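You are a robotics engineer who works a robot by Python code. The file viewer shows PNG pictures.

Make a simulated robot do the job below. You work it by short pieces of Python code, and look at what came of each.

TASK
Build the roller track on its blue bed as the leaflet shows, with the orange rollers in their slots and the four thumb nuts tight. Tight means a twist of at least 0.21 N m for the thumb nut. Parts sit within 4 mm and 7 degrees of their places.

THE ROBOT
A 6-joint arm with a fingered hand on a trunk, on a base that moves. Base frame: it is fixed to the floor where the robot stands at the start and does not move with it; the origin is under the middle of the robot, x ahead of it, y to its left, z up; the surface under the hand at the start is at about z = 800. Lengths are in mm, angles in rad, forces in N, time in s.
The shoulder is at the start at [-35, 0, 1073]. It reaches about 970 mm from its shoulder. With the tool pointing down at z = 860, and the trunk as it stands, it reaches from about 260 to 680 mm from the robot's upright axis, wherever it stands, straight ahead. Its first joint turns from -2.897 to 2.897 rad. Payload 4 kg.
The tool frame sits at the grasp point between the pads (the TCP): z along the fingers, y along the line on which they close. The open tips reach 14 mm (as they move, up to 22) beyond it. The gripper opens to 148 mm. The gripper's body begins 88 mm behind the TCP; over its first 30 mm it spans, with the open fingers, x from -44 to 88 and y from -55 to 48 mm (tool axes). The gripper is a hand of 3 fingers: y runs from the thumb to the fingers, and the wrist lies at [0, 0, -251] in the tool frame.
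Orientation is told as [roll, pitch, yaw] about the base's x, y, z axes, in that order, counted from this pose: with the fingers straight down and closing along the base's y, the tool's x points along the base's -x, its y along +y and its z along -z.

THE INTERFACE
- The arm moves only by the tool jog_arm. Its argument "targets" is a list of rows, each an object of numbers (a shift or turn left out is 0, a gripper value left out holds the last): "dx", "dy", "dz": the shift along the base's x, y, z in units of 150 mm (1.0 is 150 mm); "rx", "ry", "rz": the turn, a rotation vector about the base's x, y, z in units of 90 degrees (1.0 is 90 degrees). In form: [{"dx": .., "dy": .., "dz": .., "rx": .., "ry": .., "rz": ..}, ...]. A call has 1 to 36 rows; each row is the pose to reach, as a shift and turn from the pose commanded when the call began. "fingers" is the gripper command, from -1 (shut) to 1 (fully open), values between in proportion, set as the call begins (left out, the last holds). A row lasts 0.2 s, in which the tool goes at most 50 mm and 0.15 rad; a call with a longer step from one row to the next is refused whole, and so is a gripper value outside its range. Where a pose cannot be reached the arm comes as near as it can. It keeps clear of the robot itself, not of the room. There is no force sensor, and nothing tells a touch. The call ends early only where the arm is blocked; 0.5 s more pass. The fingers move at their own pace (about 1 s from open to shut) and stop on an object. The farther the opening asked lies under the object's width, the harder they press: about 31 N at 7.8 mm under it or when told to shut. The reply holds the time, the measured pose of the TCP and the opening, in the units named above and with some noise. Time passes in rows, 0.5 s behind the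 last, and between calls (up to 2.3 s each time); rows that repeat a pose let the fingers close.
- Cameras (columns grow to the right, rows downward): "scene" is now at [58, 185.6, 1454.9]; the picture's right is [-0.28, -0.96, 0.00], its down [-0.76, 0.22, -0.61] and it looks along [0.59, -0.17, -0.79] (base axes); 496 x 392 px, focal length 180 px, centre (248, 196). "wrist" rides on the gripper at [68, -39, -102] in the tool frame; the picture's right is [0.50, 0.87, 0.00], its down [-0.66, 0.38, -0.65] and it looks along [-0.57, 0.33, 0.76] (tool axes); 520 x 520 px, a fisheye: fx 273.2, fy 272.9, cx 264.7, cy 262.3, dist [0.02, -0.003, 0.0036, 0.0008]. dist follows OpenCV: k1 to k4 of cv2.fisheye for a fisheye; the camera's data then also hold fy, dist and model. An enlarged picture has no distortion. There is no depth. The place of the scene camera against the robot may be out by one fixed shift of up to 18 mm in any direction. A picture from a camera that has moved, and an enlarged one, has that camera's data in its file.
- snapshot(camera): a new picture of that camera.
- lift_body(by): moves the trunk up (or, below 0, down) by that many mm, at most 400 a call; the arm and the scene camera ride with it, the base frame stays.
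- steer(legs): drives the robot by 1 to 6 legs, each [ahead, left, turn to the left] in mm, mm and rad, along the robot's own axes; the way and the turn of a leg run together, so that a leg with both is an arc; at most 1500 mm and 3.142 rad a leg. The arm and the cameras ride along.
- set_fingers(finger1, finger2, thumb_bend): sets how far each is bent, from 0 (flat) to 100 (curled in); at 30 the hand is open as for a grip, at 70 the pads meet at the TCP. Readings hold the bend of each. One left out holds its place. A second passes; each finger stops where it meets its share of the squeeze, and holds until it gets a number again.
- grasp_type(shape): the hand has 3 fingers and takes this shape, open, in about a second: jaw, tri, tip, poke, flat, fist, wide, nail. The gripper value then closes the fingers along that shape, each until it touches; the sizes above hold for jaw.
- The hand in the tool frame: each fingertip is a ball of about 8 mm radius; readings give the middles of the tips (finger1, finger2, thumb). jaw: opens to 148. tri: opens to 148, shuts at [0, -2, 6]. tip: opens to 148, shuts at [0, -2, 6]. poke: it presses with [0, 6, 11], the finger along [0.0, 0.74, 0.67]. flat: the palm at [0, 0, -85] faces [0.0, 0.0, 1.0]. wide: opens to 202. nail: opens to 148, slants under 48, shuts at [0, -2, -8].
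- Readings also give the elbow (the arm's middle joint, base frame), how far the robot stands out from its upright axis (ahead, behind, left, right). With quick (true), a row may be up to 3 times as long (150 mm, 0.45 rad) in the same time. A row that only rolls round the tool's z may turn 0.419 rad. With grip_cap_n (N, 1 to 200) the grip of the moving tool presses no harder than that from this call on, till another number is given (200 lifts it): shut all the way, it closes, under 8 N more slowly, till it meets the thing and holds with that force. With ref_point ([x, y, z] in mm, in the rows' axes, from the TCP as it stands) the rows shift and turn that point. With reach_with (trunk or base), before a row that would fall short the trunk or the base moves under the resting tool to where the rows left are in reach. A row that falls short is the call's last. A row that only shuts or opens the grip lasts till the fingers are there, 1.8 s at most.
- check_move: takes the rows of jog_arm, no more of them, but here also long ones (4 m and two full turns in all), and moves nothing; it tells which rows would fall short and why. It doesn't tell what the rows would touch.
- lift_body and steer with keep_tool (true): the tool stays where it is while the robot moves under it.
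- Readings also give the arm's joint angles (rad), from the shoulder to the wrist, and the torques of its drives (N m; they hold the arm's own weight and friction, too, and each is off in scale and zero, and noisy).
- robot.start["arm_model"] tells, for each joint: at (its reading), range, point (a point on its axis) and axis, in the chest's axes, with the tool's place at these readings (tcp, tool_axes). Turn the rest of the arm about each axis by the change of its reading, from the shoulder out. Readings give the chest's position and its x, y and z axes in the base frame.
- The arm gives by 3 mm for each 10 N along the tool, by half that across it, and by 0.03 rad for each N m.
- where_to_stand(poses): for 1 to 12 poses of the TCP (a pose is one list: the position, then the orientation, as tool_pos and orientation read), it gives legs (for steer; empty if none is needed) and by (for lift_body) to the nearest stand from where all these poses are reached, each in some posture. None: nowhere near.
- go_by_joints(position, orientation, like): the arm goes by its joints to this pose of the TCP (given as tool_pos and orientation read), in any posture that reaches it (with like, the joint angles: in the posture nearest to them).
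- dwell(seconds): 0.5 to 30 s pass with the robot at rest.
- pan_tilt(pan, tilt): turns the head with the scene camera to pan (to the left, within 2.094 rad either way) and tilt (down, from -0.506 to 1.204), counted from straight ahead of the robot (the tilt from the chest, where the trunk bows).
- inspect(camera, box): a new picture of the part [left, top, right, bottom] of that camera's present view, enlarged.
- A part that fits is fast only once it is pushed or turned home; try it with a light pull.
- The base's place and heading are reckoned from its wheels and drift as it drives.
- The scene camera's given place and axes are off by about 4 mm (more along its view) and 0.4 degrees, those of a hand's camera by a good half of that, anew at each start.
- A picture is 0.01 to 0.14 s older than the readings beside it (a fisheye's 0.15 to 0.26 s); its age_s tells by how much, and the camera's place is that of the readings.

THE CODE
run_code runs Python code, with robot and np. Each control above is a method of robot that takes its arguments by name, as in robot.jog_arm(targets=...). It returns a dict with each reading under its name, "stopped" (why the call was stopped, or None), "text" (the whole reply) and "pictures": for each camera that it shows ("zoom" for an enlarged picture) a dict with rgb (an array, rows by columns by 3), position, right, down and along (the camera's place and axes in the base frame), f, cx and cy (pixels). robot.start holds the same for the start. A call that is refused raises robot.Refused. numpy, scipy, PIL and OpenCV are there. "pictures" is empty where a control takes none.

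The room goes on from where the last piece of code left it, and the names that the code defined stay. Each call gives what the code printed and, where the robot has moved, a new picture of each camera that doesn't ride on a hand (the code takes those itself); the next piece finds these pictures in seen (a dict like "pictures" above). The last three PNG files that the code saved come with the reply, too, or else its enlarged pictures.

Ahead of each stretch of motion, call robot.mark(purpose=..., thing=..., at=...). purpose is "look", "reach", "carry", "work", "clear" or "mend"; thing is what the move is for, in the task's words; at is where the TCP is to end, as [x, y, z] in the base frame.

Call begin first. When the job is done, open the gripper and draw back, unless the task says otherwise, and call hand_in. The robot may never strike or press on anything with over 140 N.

Request:
begin()

```text
The code runs in /workdir/runs/start0.
time: 0.0
tool_pos: [439.7, 19.6, 1091.4]
orientation: [-0.001, -0.001, 0.0]
gripper_width: 147.9
shape: jaw
bend: [30.0, 30.0, 30.0]
fingertips: [[70.9, 41.2, 5.8], [-70.3, 40.7, 5.9], [0.3, -82.6, 6.3]]
joint angles: [-0.045, 0.101, 0.0, 1.644, -0.009, 1.227, -1.524]
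joint torques: [-0.16, -16.08, 0.23, -6.83, -0.02, 0.09, -0.06]
elbow: [102.6, 5.2, 1422.5]
trunk travel left (down, up): [-225.0, 92.0]
robot x, y, heading: [-0.7, -1.1, 0.002]
stands out: [522.0, 302.0, 351.0, 260.0]
chest position: [-64.8, 0.8, 1077.5]
chest axes: [[0.9857, 0.0, -0.1686], [0.0, 1.0, 0.0], [0.1686, 0.0, 0.9857]]
head pan, tilt: [-0.286, 0.913]
at 0 s; pictures: scene
```

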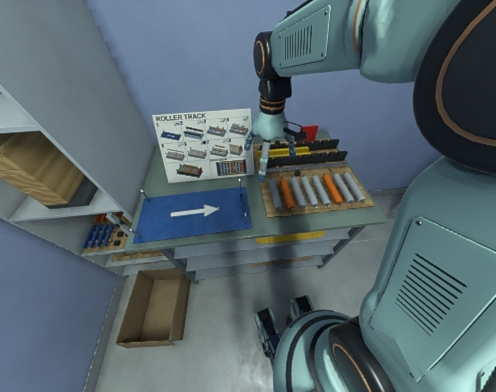

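```python
import numpy as np, cv2
from PIL import Image
print({k:v for k,v in robot.start.items() if k not in ('pictures','text')})
def save(p,name,scale=1):
    im=Image.fromarray(p['rgb'].astype(np.uint8))
    if scale!=1: im=im.resize((int(im.width*scale),int(im.height*scale)),Image.LANCZOS)
    im.save(name)
r=robot.inspect(camera='scene',box=[148,102,258,188]); z1=r['pictures']['zoom']; print(z1['rgb'].shape,{k:v for k,v in z1.items() if k!='rgb'}); save(z1,'a.png',2)
r=robot.inspect(camera='scene',box=[250,115,385,225]); z2=r['pictures']['zoom']; save(z2,'b.png',2)
r=robot.snapshot(camera='wrist'); w0=r['pictures']['wrist']; save(w0,'c.png',2);print({k:v for k,v in w0.items() if k!='rgb'})
```

```text
{'stopped': None, 'time': 0.0, 'tool_pos': [439.7, 19.6, 1091.4], 'orientation': [-0.001, -0.001, 0.0], 'gripper_width': 147.9, 'shape': 'jaw', 'bend': [30.0, 30.0, 30.0], 'fingertips': [[70.9, 41.2, 5.8], [-70.3, 40.7, 5.9], [0.3, -82.6, 6.3]], 'joint angles': [-0.045, 0.101, 0.0, 1.644, -0.009, 1.227, -1.524], 'joint torques': [-0.16, -16.08, 0.23, -6.83, -0.02, 0.09, -0.06], 'elbow': [102.6, 5.2, 1422.5], 'trunk travel left (down, up)': [-225.0, 92.0], 'robot x, y, heading': [-0.7, -1.1, 0.002], 'stands out': [522.0, 302.0, 351.0, 260.0], 'chest position': [-64.8, 0.8, 1077.5], 'chest axes': [[0.9857, 0.0, -0.1686], [0.0, 1.0, 0.0], [0.1686, 0.0, 0.9857]], 'head pan, tilt': [-0.286, 0.913], 'arm_model': {'at': [-0.04503, 0.10053, 0.0, 1.64393, -0.00803, 1.22766, -1.52367], 'range': [[-2.86234, 2.86234], [-1.46608, 2.05949], [0.0, 0.0], [0.03491, 2.56563], [-2.86234, 2.86234], [-2.00713, 2.00713], [-3.00197, 3.00197]], 'point': [[30.0, 0.0, -167.5], [30.0, 0.0, 0.0], [41.3, 0.5, 111.8], [105.3, 3.4, 368.7], [220.7, 8.6, 387.0], [452.0, 19.0, 346.4], [463.8, 19.0, 277.4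]], 'axis': [[0.0, 0.0, -1.0], [-0.0451, 0.999, 0.0], [0.0, 0.0, 0.0], [-0.0451, 0.999, 0.0], [0.984, 0.0444, -0.1728], [-0.0465, 0.9989, -0.008], [0.1687, 0.0, -0.9857]], 'slides': [False, False, False, False, False, False, False], 'tcp': [494.3, 19.0, 99.3], 'tool_axes': [[-0.9857, -0.0001, -0.1687], [-0.0001, 1.0, 0.0], [0.1687, 0.0, -0.9857]]}}
(392, 496, 3) {'position': array([  58. ,  185.6, 1454.9]), 'right': array([-0.2818, -0.9595,  0.    ]), 'down': array([-0.7592,  0.223 , -0.6115]), 'along': array([ 0.5867, -0.1723, -0.7912]), 'f': 811.1, 'cx': 450.9, 'cy': 426.0, 'age_s': 0.044}
{'position': array([ 371.7,  -20.1, 1193.3]), 'right': array([-0.4993,  0.8665,  0.0018]), 'down': array([0.6558, 0.3765, 0.6544]), 'along': array([ 0.5663,  0.3279, -0.7562]), 'f': 273.2, 'cx': 264.7, 'cy': 262.3, 'fy': 272.9, 'dist': array([ 0.02  , -0.003 ,  0.0036,  0.0008]), 'model': 'fisheye', 'age_s': 0.222}
at 0 s; pictures: a.png, b.png, c.png
```

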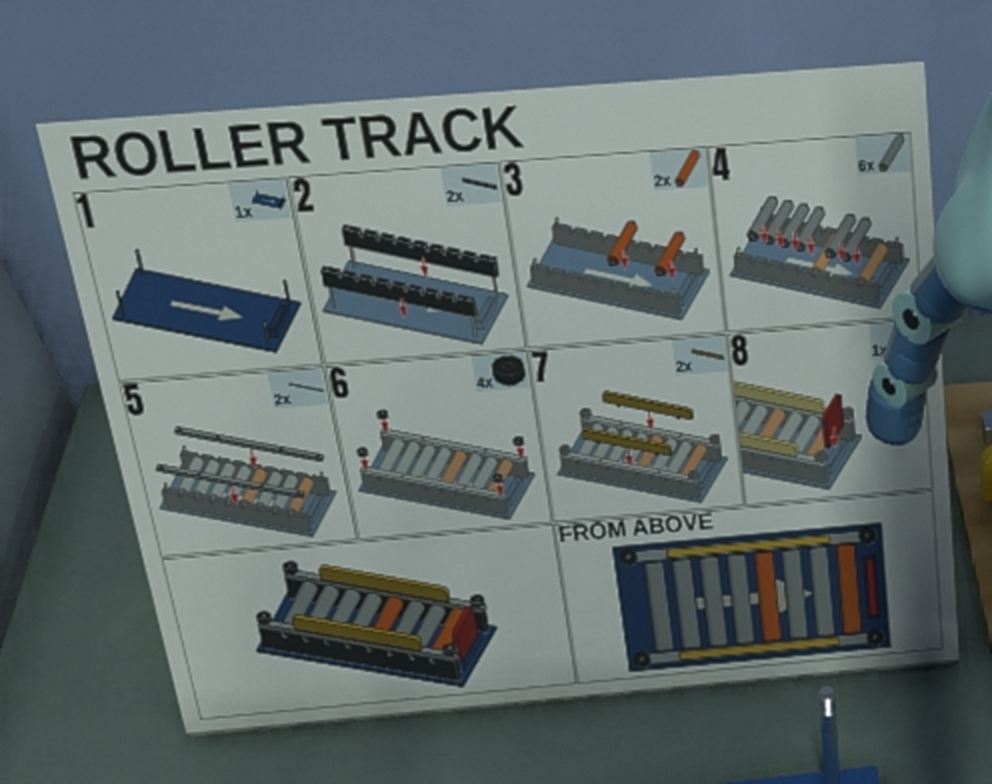

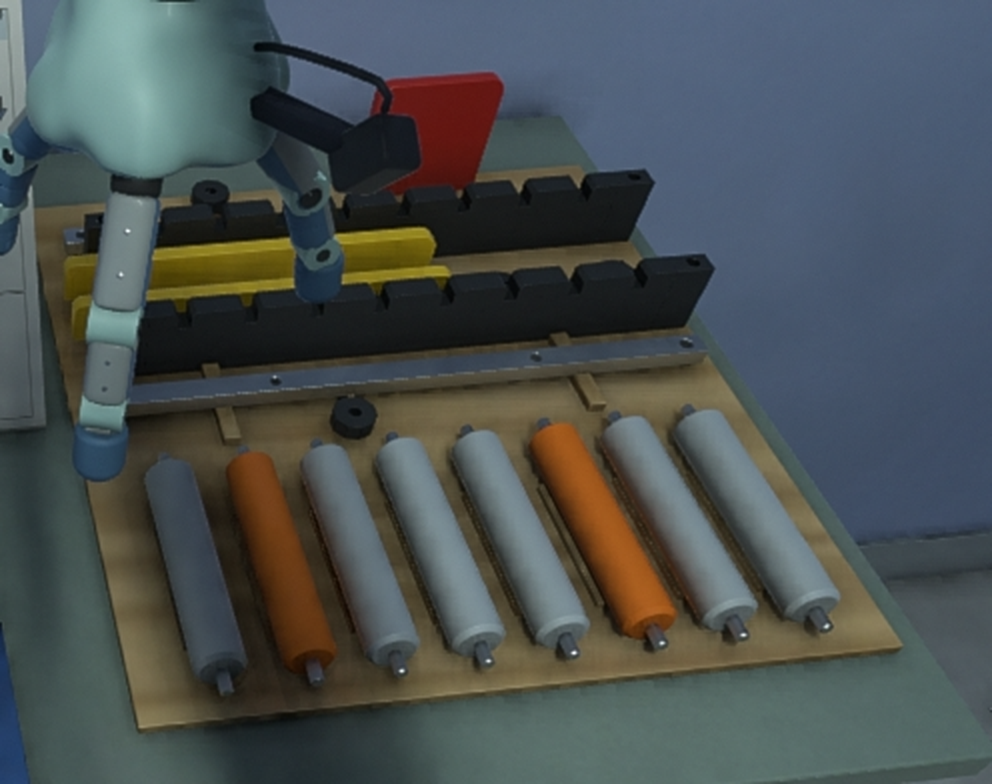

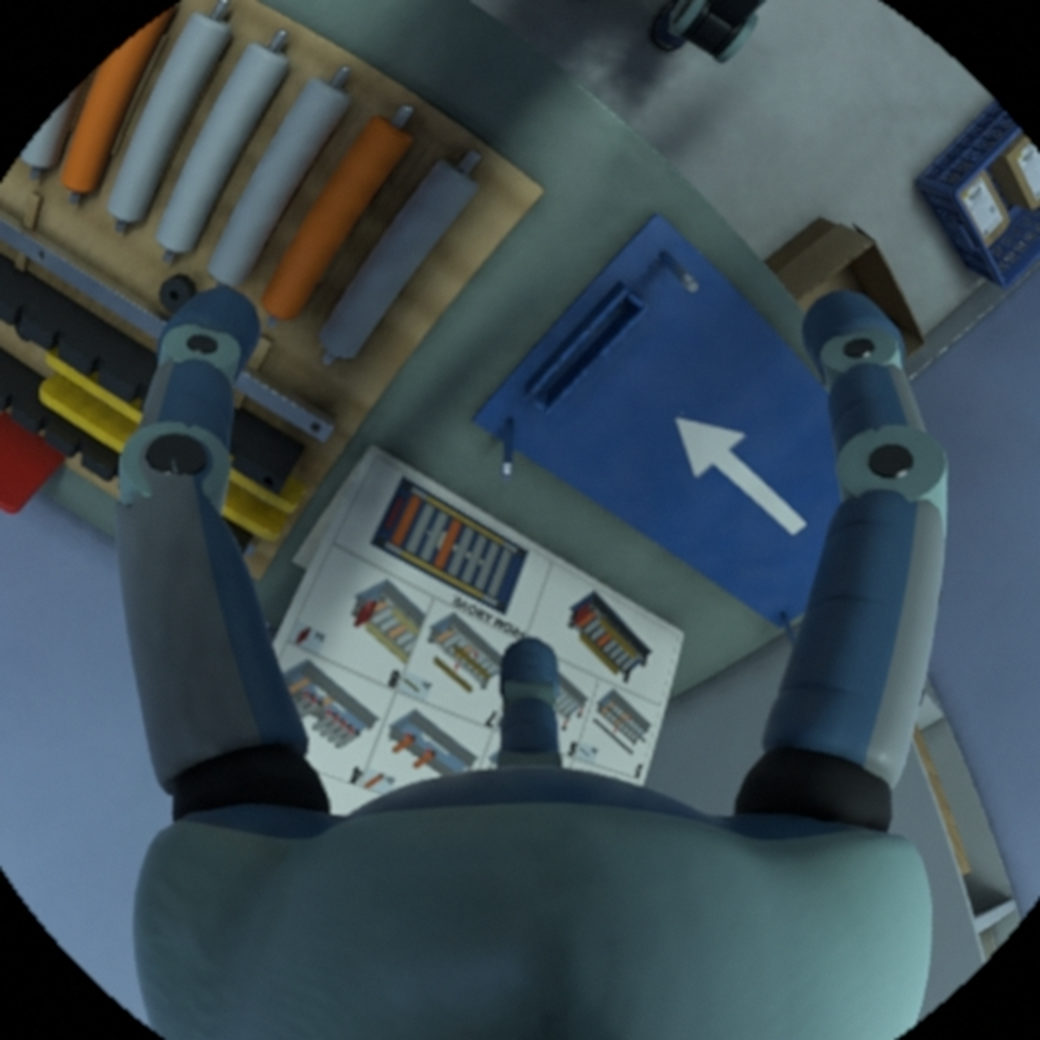

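```python
for n,b in zip('abc',[[152,115,207,160],[200,112,255,157],[160,148,255,186]]):
    r=robot.inspect(camera='scene',box=b); save(r['pictures']['zoom'],n+'.png',2.4)
```

```text
at 0 s; pictures: a.png, b.png, c.png
```

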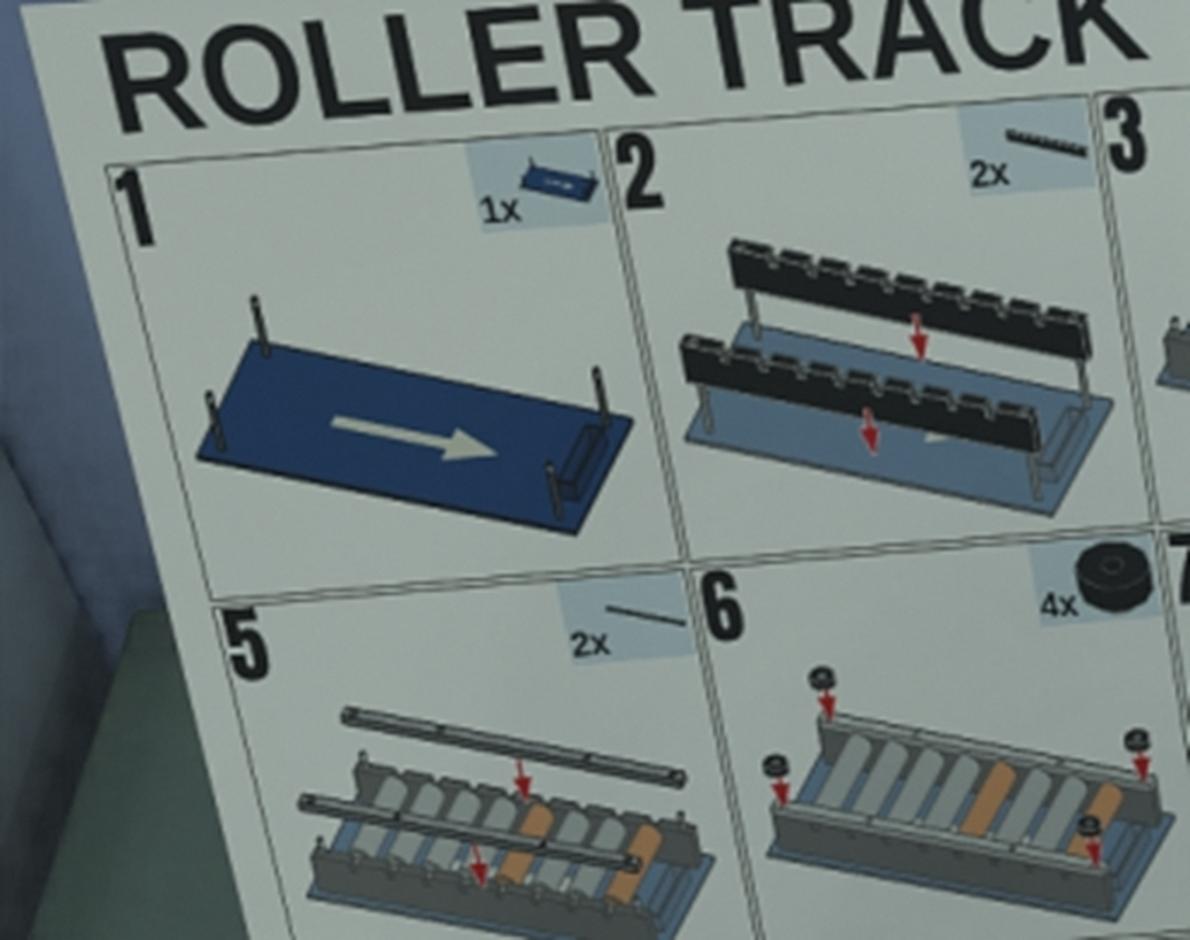

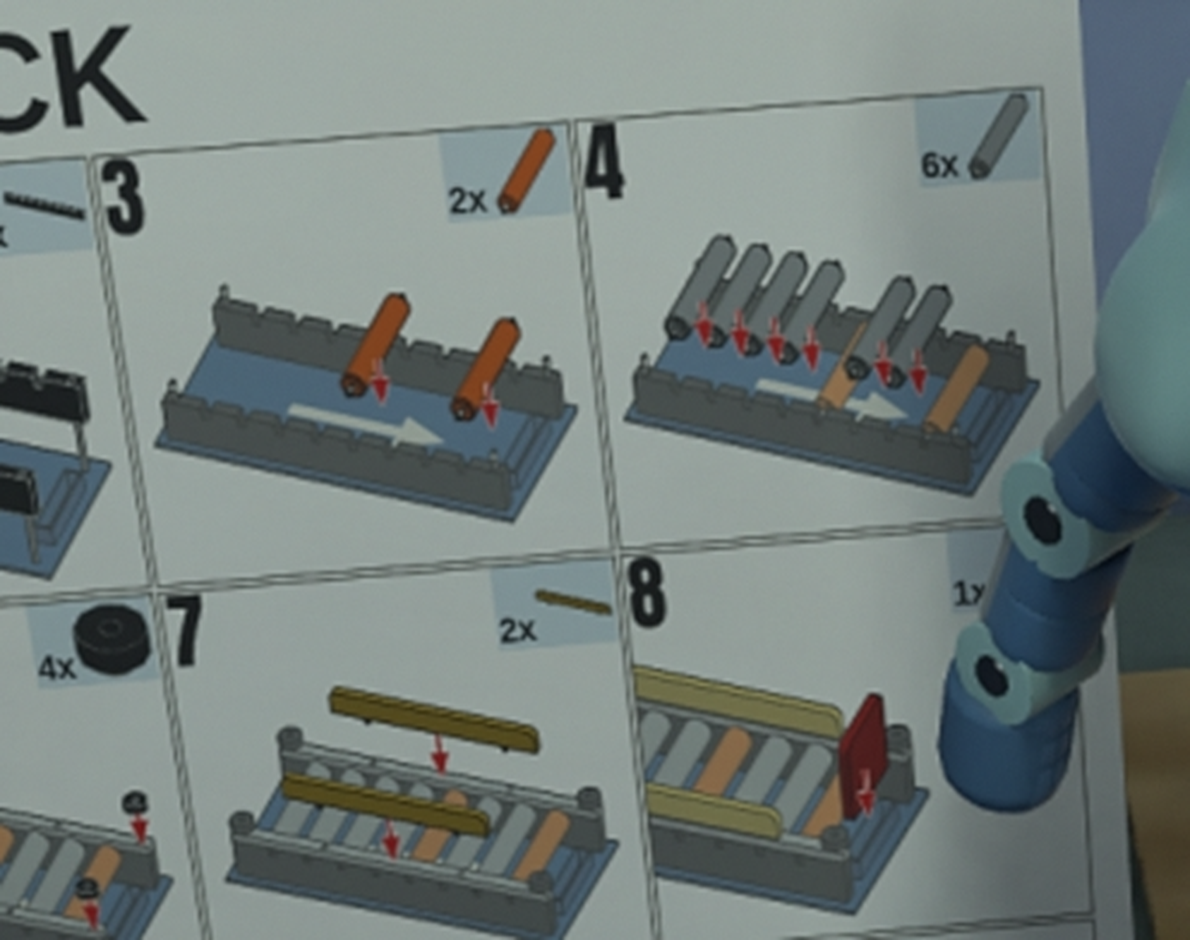

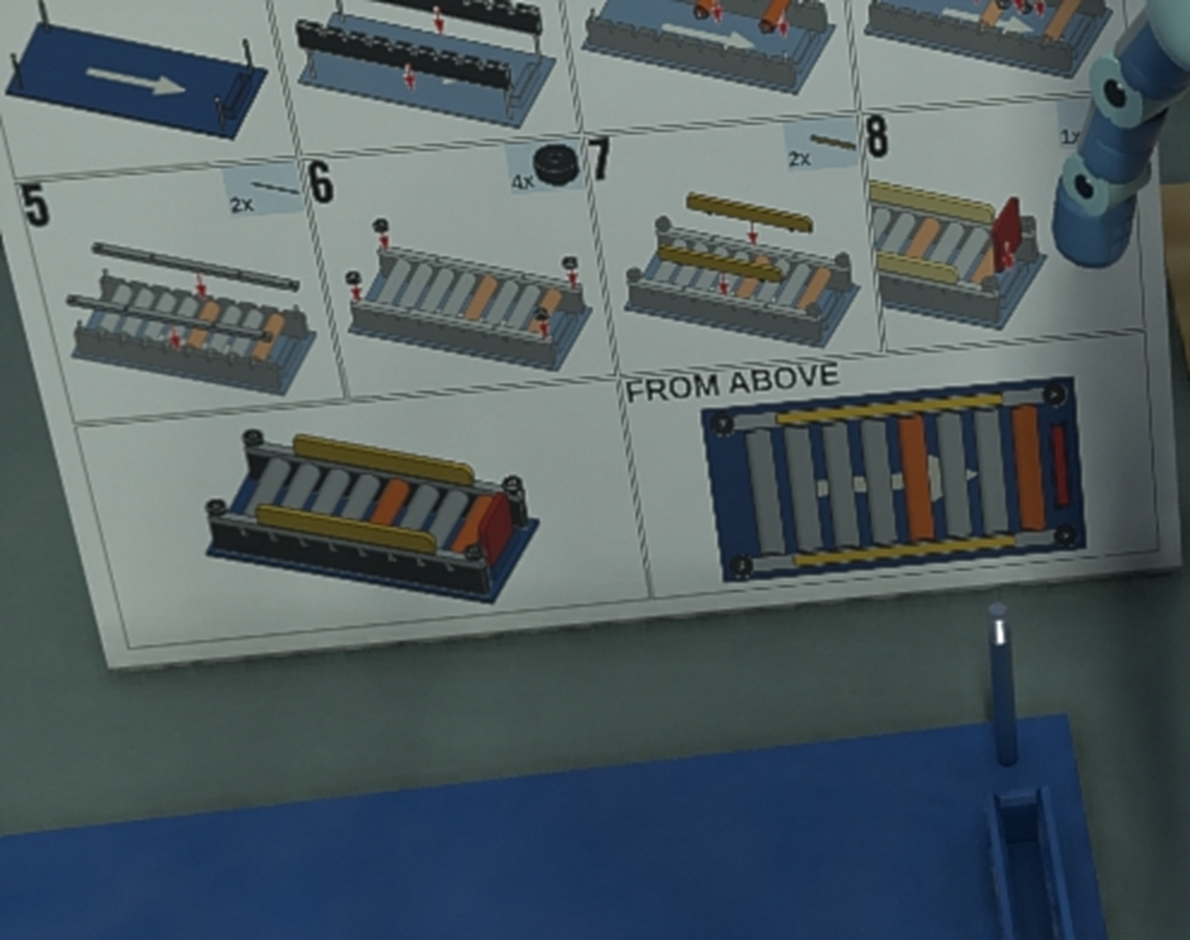

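```python
Z={}
for n,b in zip('abc',[[125,165,265,255],[255,120,325,180],[300,118,370,180]]):
    r=robot.inspect(camera='scene',box=b); Z[n]=r['pictures']['zoom']; save(Z[n],n+'.png',2.4)
```

```text
at 0 s; pictures: a.png, b.png, c.png
```

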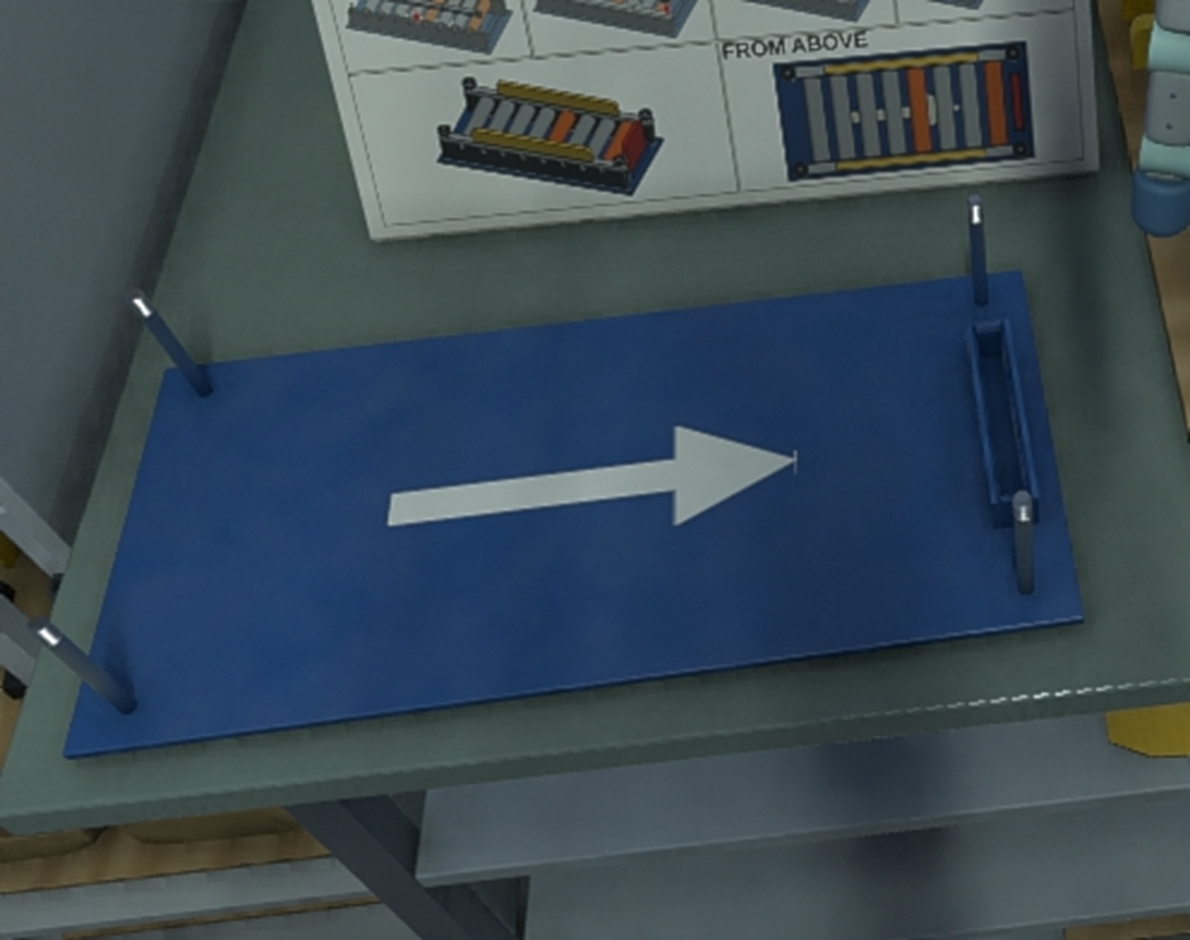

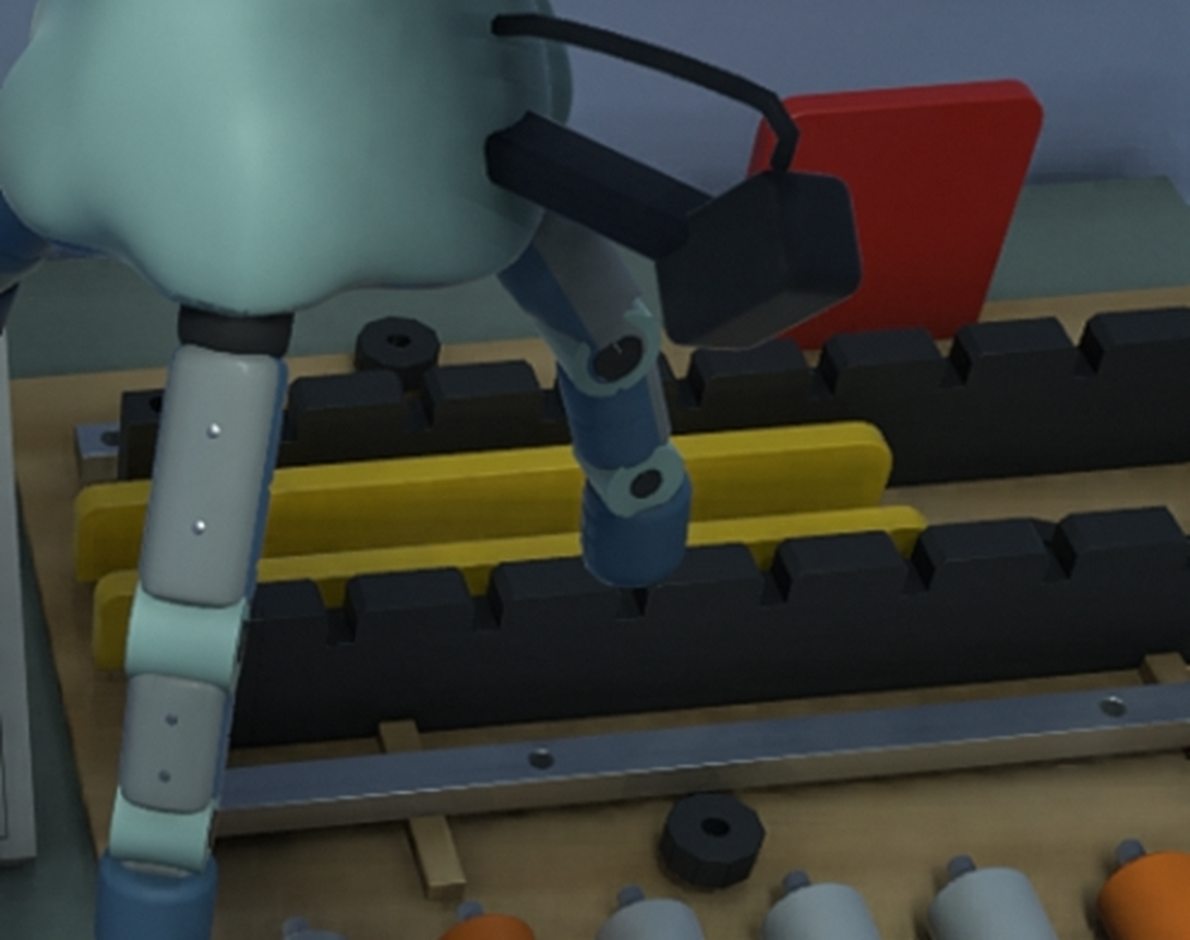

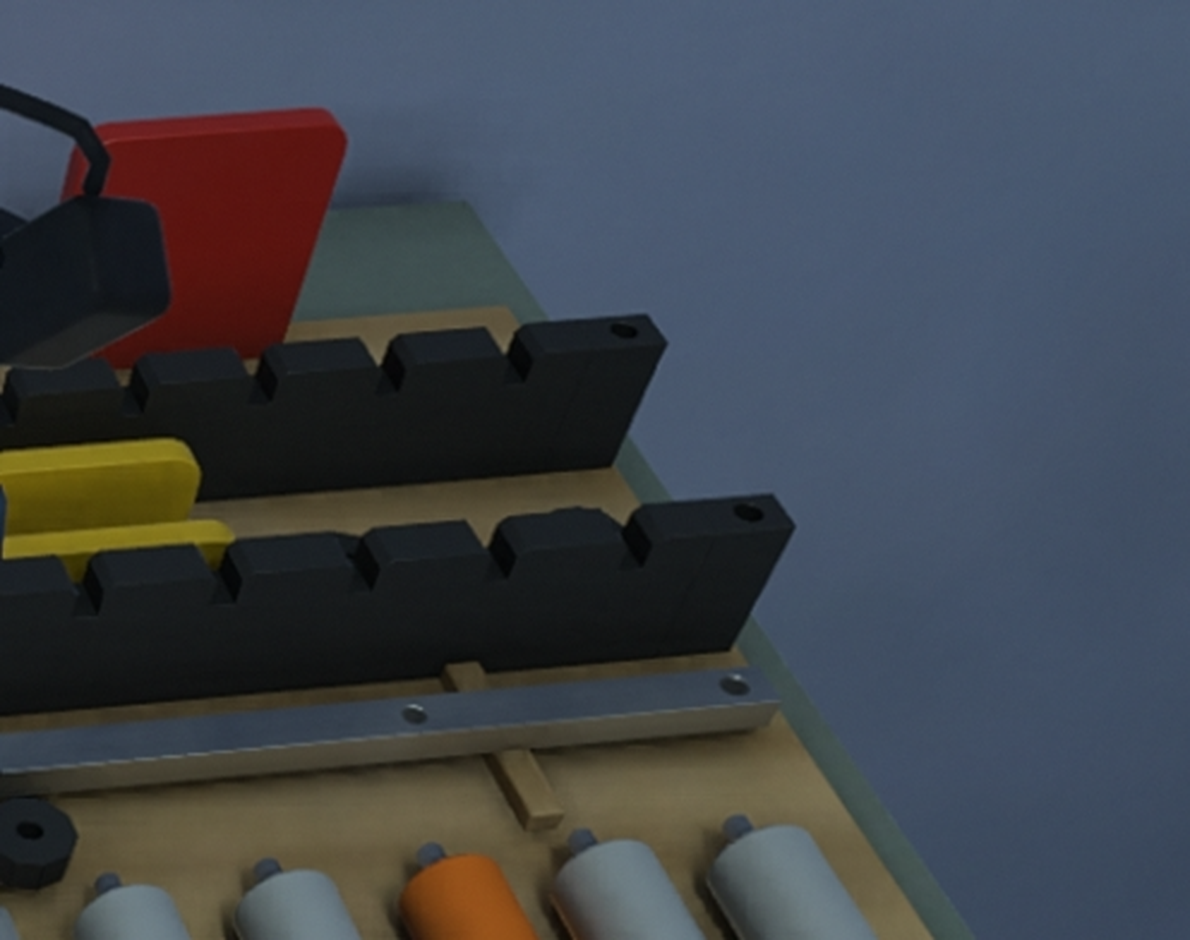

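```python
def ray(p,u,v):
    if p.get('model')=='fisheye':
        x=(u-p['cx'])/p['f']; y=(v-p['cy'])/p['fy']; rd=np.hypot(x,y); th=rd; k=p['dist']
        for _ in range(20):
            th=rd/(1+k[0]*th**2+k[1]*th**4+k[2]*th**6+k[3]*th**8)
        s=np.sin(th)/max(rd,1e-9); d=x*s*p['right']+y*s*p['down']+np.cos(th)*p['along']
    else:
        d=(u-p['cx'])/p['f']*p['right']+(v-p['cy'])/p['f']*p['down']+p['along']
    return np.array(p['position'],float),d/np.linalg.norm(d)
def proj(p,P):
    q=np.asarray(P,float)-p['position']; x=q@p['right']; y=q@p['down']; z=q@p['along']
    if p.get('model')=='fisheye':
        r=np.hypot(x,y); th=np.arctan2(r,z); k=p['dist']; rd=th*(1+k[0]*th**2+k[1]*th**4+k[2]*th**6+k[3]*th**8)
        return np.stack([p['cx']+p['f']*rd*x/r,p['cy']+p['fy']*rd*y/r],-1)
    return np.stack([p['cx']+p['f']*x/z,p['cy']+p['f']*y/z],-1)
def onz(p,u,v,z,s=1):
    o,d=ray(p,(u+.5)/s-.5,(v+.5)/s-.5); return o+d*(z-o[2])/d[2]
def tri(rays):
    A=np.zeros((3,3));b=np.zeros(3)
    for o,d in rays:
        M=np.eye(3)-np.outer(d,d);A+=M;b+=M@o
    P=np.linalg.solve(A,b); return P,[round(float(np.linalg.norm(np.cross(P-o,d))),2) for o,d in rays]
def rs(p,u,v,s): return ray(p,(u+.5)/s-.5,(v+.5)/s-.5)
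np.set_printoptions(precision=2,suppress=True,linewidth=160)
W={}
for n,b in zip('abc',[[220,90,420,330],[0,90,200,300],[60,0,290,200]]):
    r=robot.inspect(camera='wrist',box=b); W[n]=r['pictures']['zoom']; save(W[n],n+'.png',2); print({k:v for k,v in W[n].items() if k!='rgb'},W[n]['rgb'].shape)
for nm,uv in dict(c1=(64,756),c2=(1083,620),c3=(1021,270),c4=(166,369),s1=(126,708),s2=(1025,588),s3=(981,300),s4=(206,391)).items():
    print(nm,onz(Z['a'],*uv,805,2.4))
```

```text
{'position': array([ 371.7,  -20.1, 1193.3]), 'right': array([-0.5 ,  0.87,  0.  ]), 'down': array([0.66, 0.38, 0.65]), 'along': array([ 0.57,  0.33, -0.76]), 'f': 469.1, 'cx': 129.9, 'cy': 387.1, 'age_s': 0.222} (520, 520, 3)
{'position': array([ 371.7,  -20.1, 1193.3]), 'right': array([-0.5 ,  0.87,  0.  ]), 'down': array([0.66, 0.38, 0.65]), 'along': array([ 0.57,  0.33, -0.76]), 'f': 221.6, 'cx': 475.1, 'cy': 475.1, 'age_s': 0.222} (520, 520, 3)
{'position': array([ 371.7,  -20.1, 1193.3]), 'right': array([-0.5 ,  0.87,  0.  ]), 'down': array([0.66, 0.38, 0.65]), 'along': array([ 0.57,  0.33, -0.76]), 'f': 228.3, 'cx': 489.3, 'cy': 489.3, 'age_s': 0.222} (520, 520, 3)
c1 [444.95 528.74 805.  ]
c2 [381.39  72.7  805.  ]
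c3 [599.72  41.47 805.  ]
c4 [661.12 497.21 805.  ]
s1 [461.54 503.84 805.  ]
s2 [405.56  94.35 805.  ]
s3 [584.94  68.57 805.  ]
s4 [639.81 476.18 805.  ]
at 0 s; pictures: a.png, b.png, c.png
```

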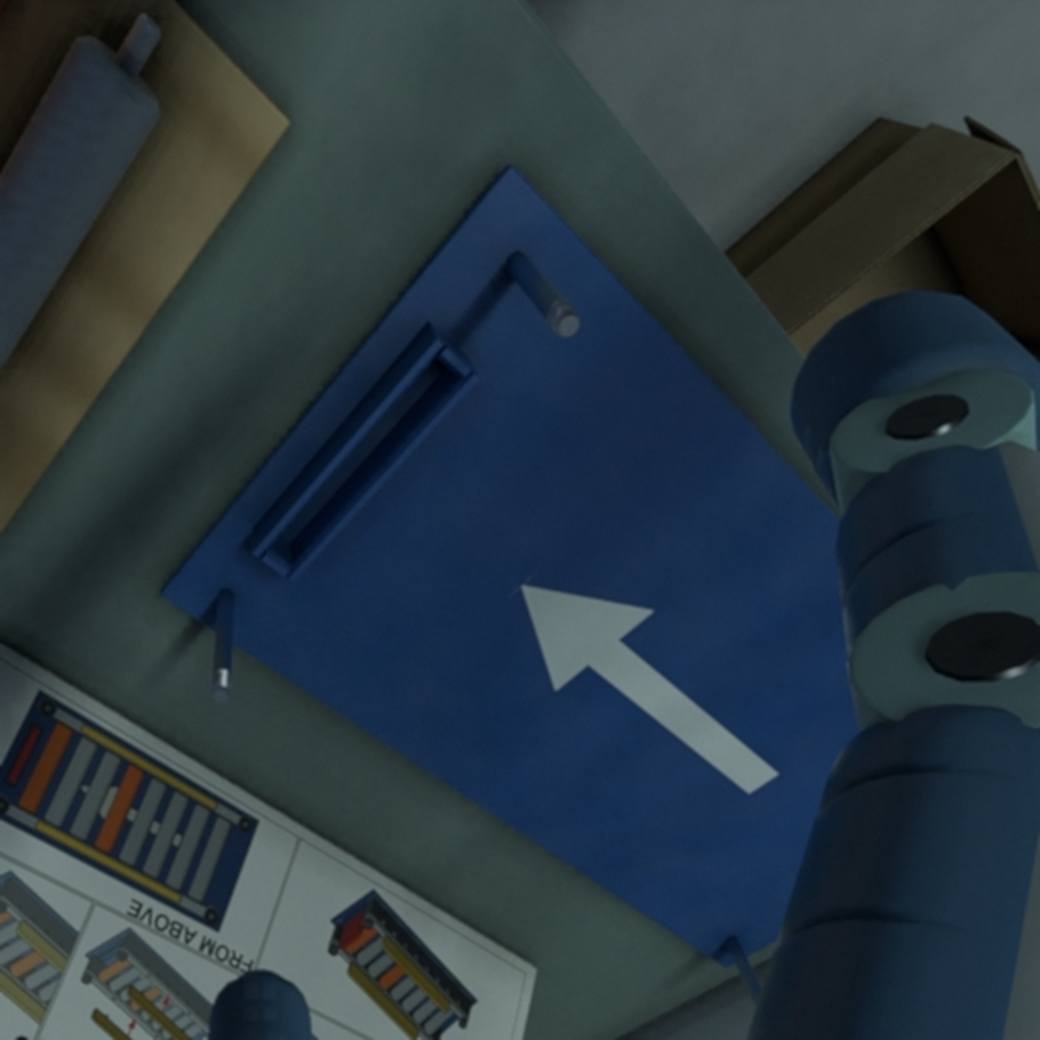

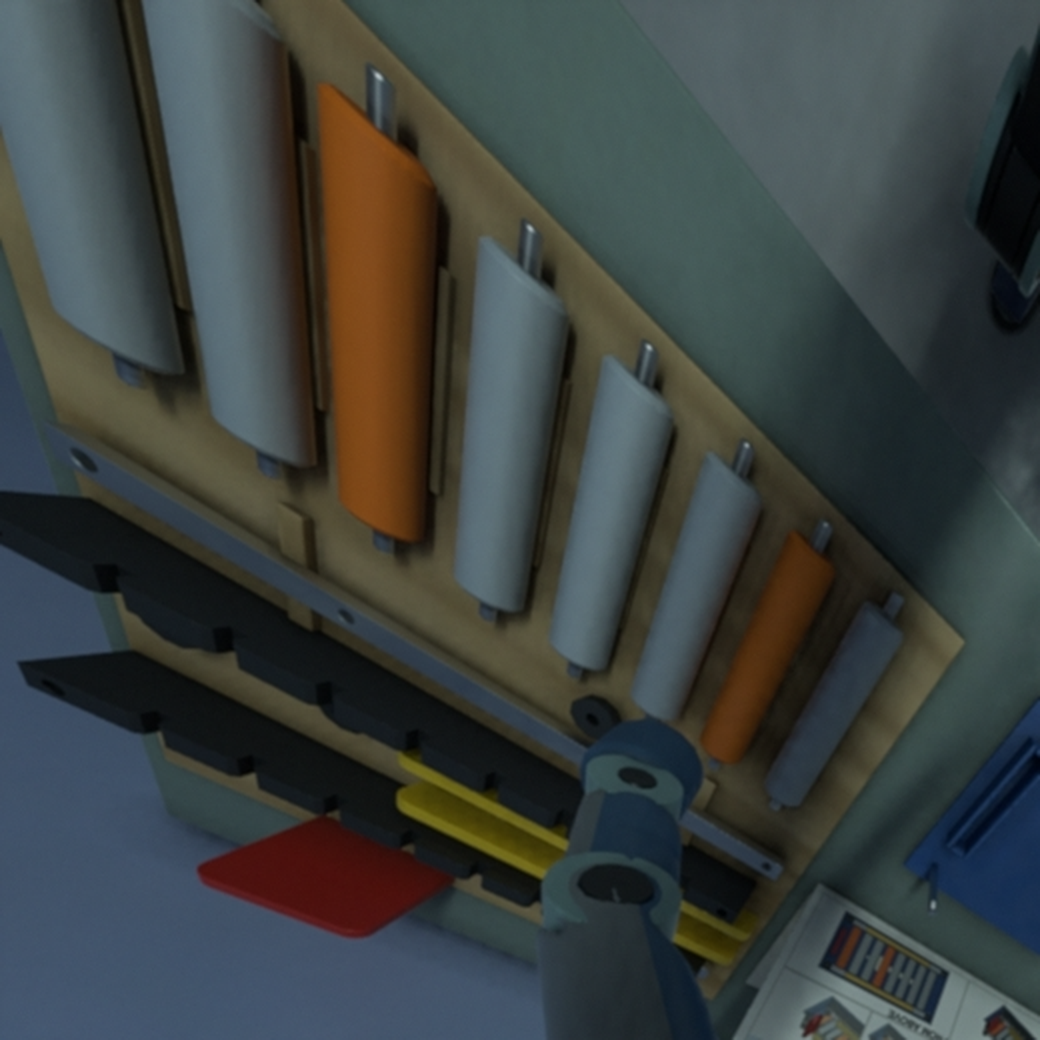

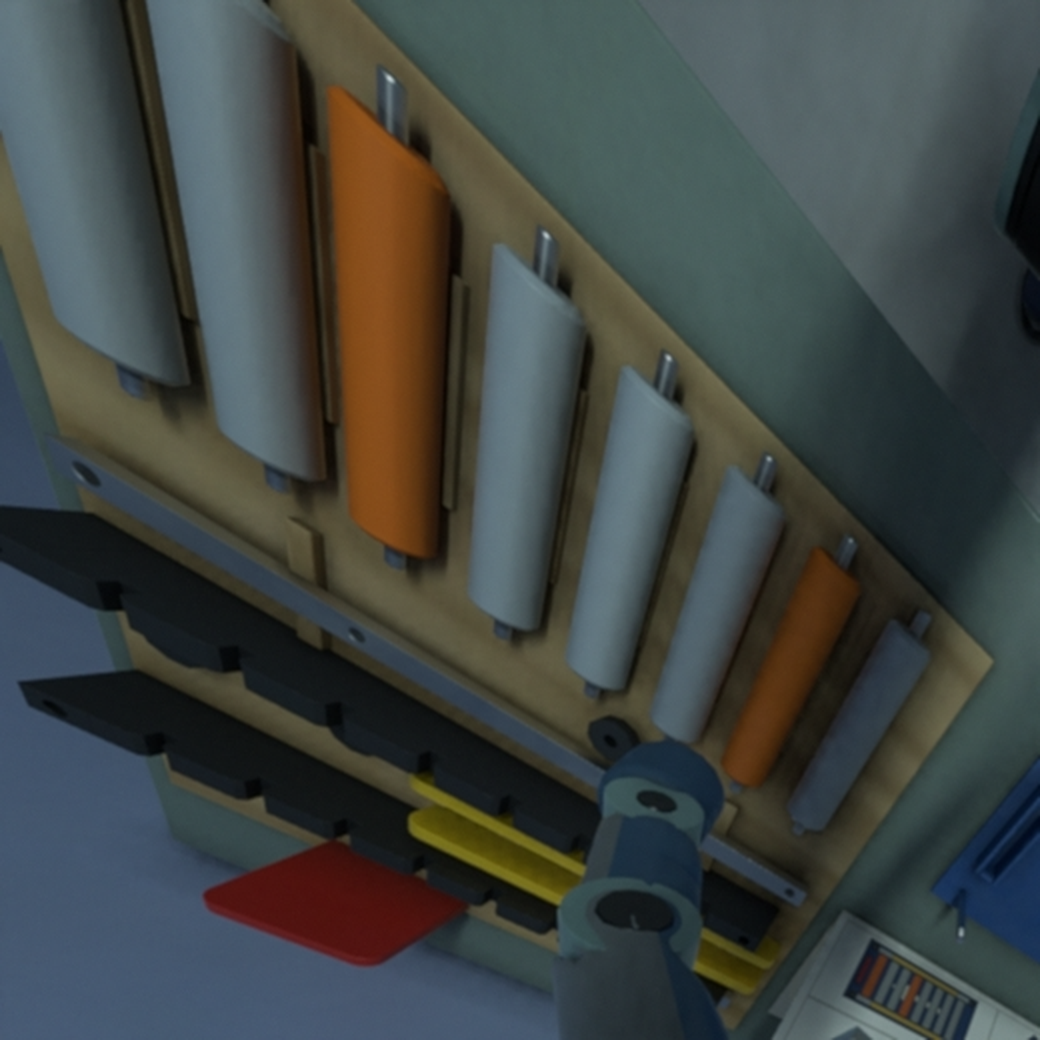

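```python
pairs=dict(c2=((1083,620),(511,165)),c3=((1021,270),(161,593)),c4=((166,369),(728,966)),tip=((796,461),(521,584)),a1=((676,426),(556,691)),a2=((676,525),(654,610)),t1=((391,494),(752,794)),t2=((388,526),(779,773)),s2t=((1021,497),(567,325)),s3t=((975,200),(221,695)))
for k,(a,b) in pairs.items(): print(k,*tri([rs(Z['a'],*a,2.4),rs(W['a'],*b,2)]))
from PIL import ImageDraw
def overlay(p,pts,name,s=2,lines=()):
    im=Image.fromarray(p['rgb'].astype(np.uint8)).resize((int(p['rgb'].shape[1]*s),int(p['rgb'].shape[0]*s)),Image.LANCZOS); d=ImageDraw.Draw(im)
    for P in pts:
        u,v=(proj(p,P)+.5)*s-.5; d.line([u-5,v,u+5,v],fill=(255,0,255)); d.line([u,v-5,u,v+5],fill=(255,0,255))
    for L in lines:
        q=(proj(p,np.array(L))+.5)*s-.5; d.line([tuple(x) for x in q],fill=(0,255,0))
    im.save(name)
tips=[[368.8, 60.8, 1085.6],[510, 60.3, 1085.5],[439.4, -63, 1085.1]]
r=robot.inspect(camera='scene',box=[235,110,315,185]); zz=r['pictures']['zoom']
overlay(zz,tips+[[371.7,-20.1,1193.3]],'a.png',2.4)
overlay(w0,tips,'b.png',2)
```

```text
c2 [372.84  77.08 824.39] [1.46, 1.46]
c3 [573.54  47.28 834.12] [1.69, 1.69]
c4 [648.77 491.25 815.07] [2.24, 2.24]
tip [495.2  185.75 822.88] [0.96, 0.96]
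a1 [532.85 239.67 822.29] [1.47, 1.47]
a2 [475.86 247.94 821.52] [1.07, 1.07]
t1 [533.55 379.43 819.46] [1.55, 1.55]
t2 [516.75 382.02 817.41] [1.47, 1.47]
s2t [396.07  97.47 901.92] [0.26, 0.26]
s3t [561.82  72.81 906.84] [2.34, 2.34]
at 0 s; pictures: a.png, b.png
```

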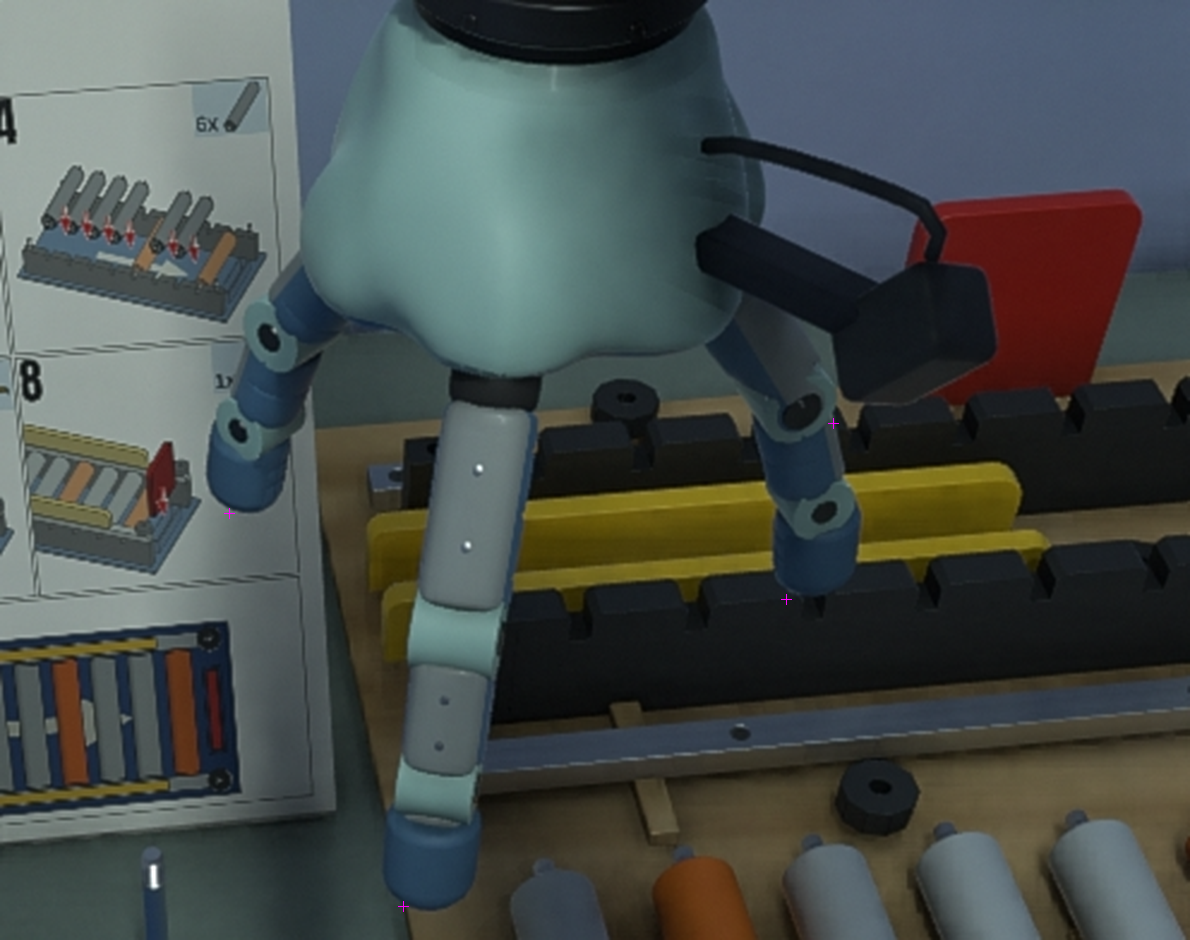

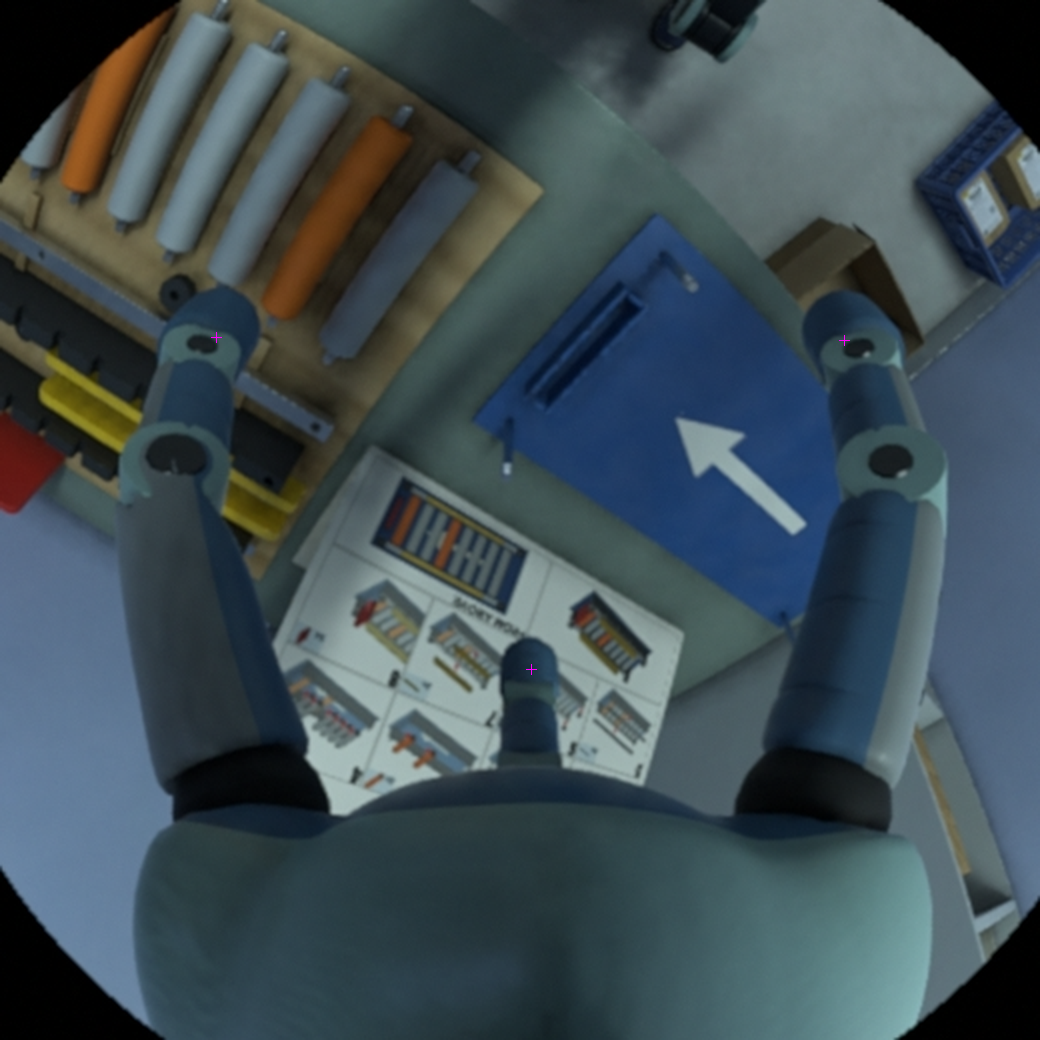

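```python
for nm,(p,uv,z,s) in dict(trayA=(z2,(139,727),806,2),trayB=(z2,(900,648),806,2),trayC=(z2,(580,166),806,2),rail1R=(Z['c'],(749,512),866,2.4),rail2R=(Z['c'],(624,330),866,2.4),rail2L=(Z['b'],(156,403),866,2.4),bar1R=(Z['c'],(735,685),822,2.4),bar2L=(Z['b'],(112,438),822,2.4),nutA=(Z['b'],(714,826),822,2.4),nutB=(Z['b'],(399,340),822,2.4),red=(Z['c'],(320,115),920,2.4),rol1=(z2,(226,688),822,2),rol8=(z2,(824,624),822,2)).items():
    print(nm,onz(p,*uv,z,s))
for poses in ([[640,476,900,0,0,0]],[[790,-100,830,0,0,0]],[[750,-380,900,0,0,0]],[[640,476,900,0,0,0],[790,-100,830,0,0,0],[400,-420,830,0,0,0],[400,90,900,0,0,0]],[[610,270,900,0,0,0],[700,-230,860,0,0,0],[400,-420,830,0,0,0],[430,300,960,0,0,0]]):
    print(poses, robot.where_to_stand(poses=poses)['text'])
```

```text
trayA [410.24  -2.21 806.  ]
trayB [ 331.52 -469.79  806.  ]
trayC [ 825.45 -553.31  806.  ]
rail1R [ 629.47 -499.45  866.  ]
rail2R [ 730.69 -517.48  866.  ]
rail2L [ 796.23 -107.95  866.  ]
bar1R [ 593.65 -490.88  822.  ]
bar2L [ 836.73 -108.19  822.  ]
nutA [ 598.35 -228.29  822.  ]
nutB [ 861.62 -228.47  822.  ]
red [ 810.79 -422.18  920.  ]
rol1 [412.11 -55.55 822.  ]
rol8 [ 352.6 -421.6  822. ]
[[640, 476, 900, 0, 0, 0]] legs: [[75.0, 300.0, 0.0]]
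by: 0.0
[[790, -100, 830, 0, 0, 0]] legs: None
by: None
[[750, -380, 900, 0, 0, 0]] legs: [[375.0, -750.0, 0.0]]
by: 0.0
[[640, 476, 900, 0, 0, 0], [790, -100, 830, 0, 0, 0], [400, -420, 830, 0, 0, 0], [400, 90, 900, 0, 0, 0]] legs: None
by: None
[[610, 270, 900, 0, 0, 0], [700, -230, 860, 0, 0, 0], [400, -420, 830, 0, 0, 0], [430, 300, 960, 0, 0, 0]] legs: [[75.0, -75.0, 0.0]]
by: 0.0
at 0 s; pictures: scene
```

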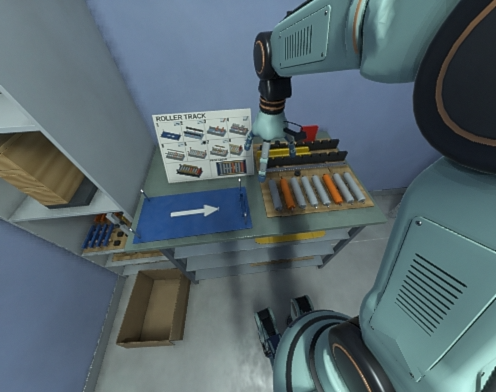

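```python
cur=np.array([439.7,19.6,1091.4])
def chk(P,rv=(0,0,0)):
    d=(np.array(P)-cur)/150
    try:
        r=robot.check_move(targets=[dict(dx=d[0],dy=d[1],dz=d[2],rx=rv[0]/90,ry=rv[1]/90,rz=rv[2]/90)]); return r['text']
    except robot.Refused as e: return 'refused '+str(e)
for P,rv in [([680,0,850],(0,0,0)),([700,0,850],(0,0,0)),([730,0,850],(0,0,0)),([780,0,850],(0,0,0)),([840,0,830],(0,0,0)),([780,0,850],(0,-25,0)),([840,0,830],(0,-35,0))]:
    print(P,rv,chk(P,rv))
for P in ([700,0,850],[720,0,850],[740,0,850],[760,0,850],[780,0,850],[800,0,850],[740,-300,850],[760,-300,850],[780,-300,850],[850,-230,820]):
    print(P,robot.where_to_stand(poses=[P+[0,0,0]])['text'].replace('\n',' '))
```

```text
[680, 0, 850] (0, 0, 0) every row is in reach
fingertips at the last pose, as now bent (base frame): [[609.0, 40.0, 845.0], [751.0, 40.0, 845.0], [680.0, -83.0, 845.0]]
[700, 0, 850] (0, 0, 0) would fall short: row 1 (row 1: the arm is stretched; short by 15.0 mm and 0.0 rad; the last pose is in reach with the trunk moved by 50.0 mm; with reach_with the robot looks for a place from which the rows are in reach)
fingertips at the last pose, as now bent (base frame): [[629.0, 40.0, 845.0], [771.0, 40.0, 845.0], [700.0, -83.0, 845.0]]
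[730, 0, 850] (0, 0, 0) would fall short: row 1 (row 1: the arm is stretched; short by 58.0 mm and 0.0 rad; no clear posture reaches the last pose from here; it does with the base 100.0 mm ahead and 0.0 to the left; it does with the tool turned by [0.0, -0.524, 0.0] rad about the base axes; with reach_with the robot looks for a place from which the rows are in reach)
fingertips at the last pose, as now bent (base frame): [[659.0, 40.0, 845.0], [801.0, 40.0, 845.0], [730.0, -83.0, 845.0]]
[780, 0, 850] (0, 0, 0) would fall short: row 1 (row 1: the arm is stretched; short by 120.0 mm and 0.0 rad; no clear posture reaches the last pose from here; it does with the base 200.0 mm ahead and 0.0 to the left; with reach_with the robot looks for a place from which the rows are in reach)
fingertips at the last pose, as now bent (base frame): [[709.0, 40.0, 845.0], [851.0, 40.0, 845.0], [780.0, -83.0, 845.0]]
[840, 0, 830] (0, 0, 0) would fall short: row 1 (row 1: the arm is stretched; short by 191.0 mm and 0.0 rad; no clear posture reaches the last pose from here; it does with the base 300.0 mm ahead and 0.0 to the left; with reach_with the robot looks for a place from which the rows are in reach)
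fingertips at the last pose, as now bent (base frame): [[769.0, 40.0, 825.0], [911.0, 40.0, 825.0], [840.0, -83.0, 825.0]]
[780, 0, 850] (0, -25, 0) every row is in reach
fingertips at the last pose, as now bent (base frame): [[718.0, 40.0, 815.0], [847.0, 40.0, 875.0], [782.0, -83.0, 845.0]]
[840, 0, 830] (0, -35, 0) would fall short: row 1 (row 1: the arm is stretched; short by 12.0 mm and 0.017 rad; no clear posture reaches the last pose from here; it does with the base 100.0 mm ahead and 0.0 to the left; it does with the tool turned by [0.0, -0.524, 0.0] rad about the base axes; with reach_with the robot looks for a place from which the rows are in reach)
fingertips at the last pose, as now bent (base frame): [[785.0, 40.0, 785.0], [901.0, 40.0, 867.0], [843.0, -83.0, 826.0]]
[700, 0, 850] legs: [[75.0, 0.0, 0.0]] by: 0.0
[720, 0, 850] legs: [[75.0, 0.0, 0.0]] by: 0.0
[740, 0, 850] legs: [[75.0, 0.0, 0.0], [0.0, 0.0, -1.047]] by: 0.0
[760, 0, 850] legs: [[75.0, 0.0, 0.0], [0.0, 0.0, -1.571]] by: 0.0
[780, 0, 850] legs: None by: None
[800, 0, 850] legs: None by: None
[740, -300, 850] legs: [[450.0, -750.0, 0.0]] by: 0.0
[760, -300, 850] legs: [[450.0, -750.0, 0.0]] by: 0.0
[780, -300, 850] legs: [[450.0, -750.0, 0.0]] by: 0.0
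[850, -230, 820] legs: [[450.0, -750.0, 0.0]] by: 0.0
at 0 s; pictures: scene
```

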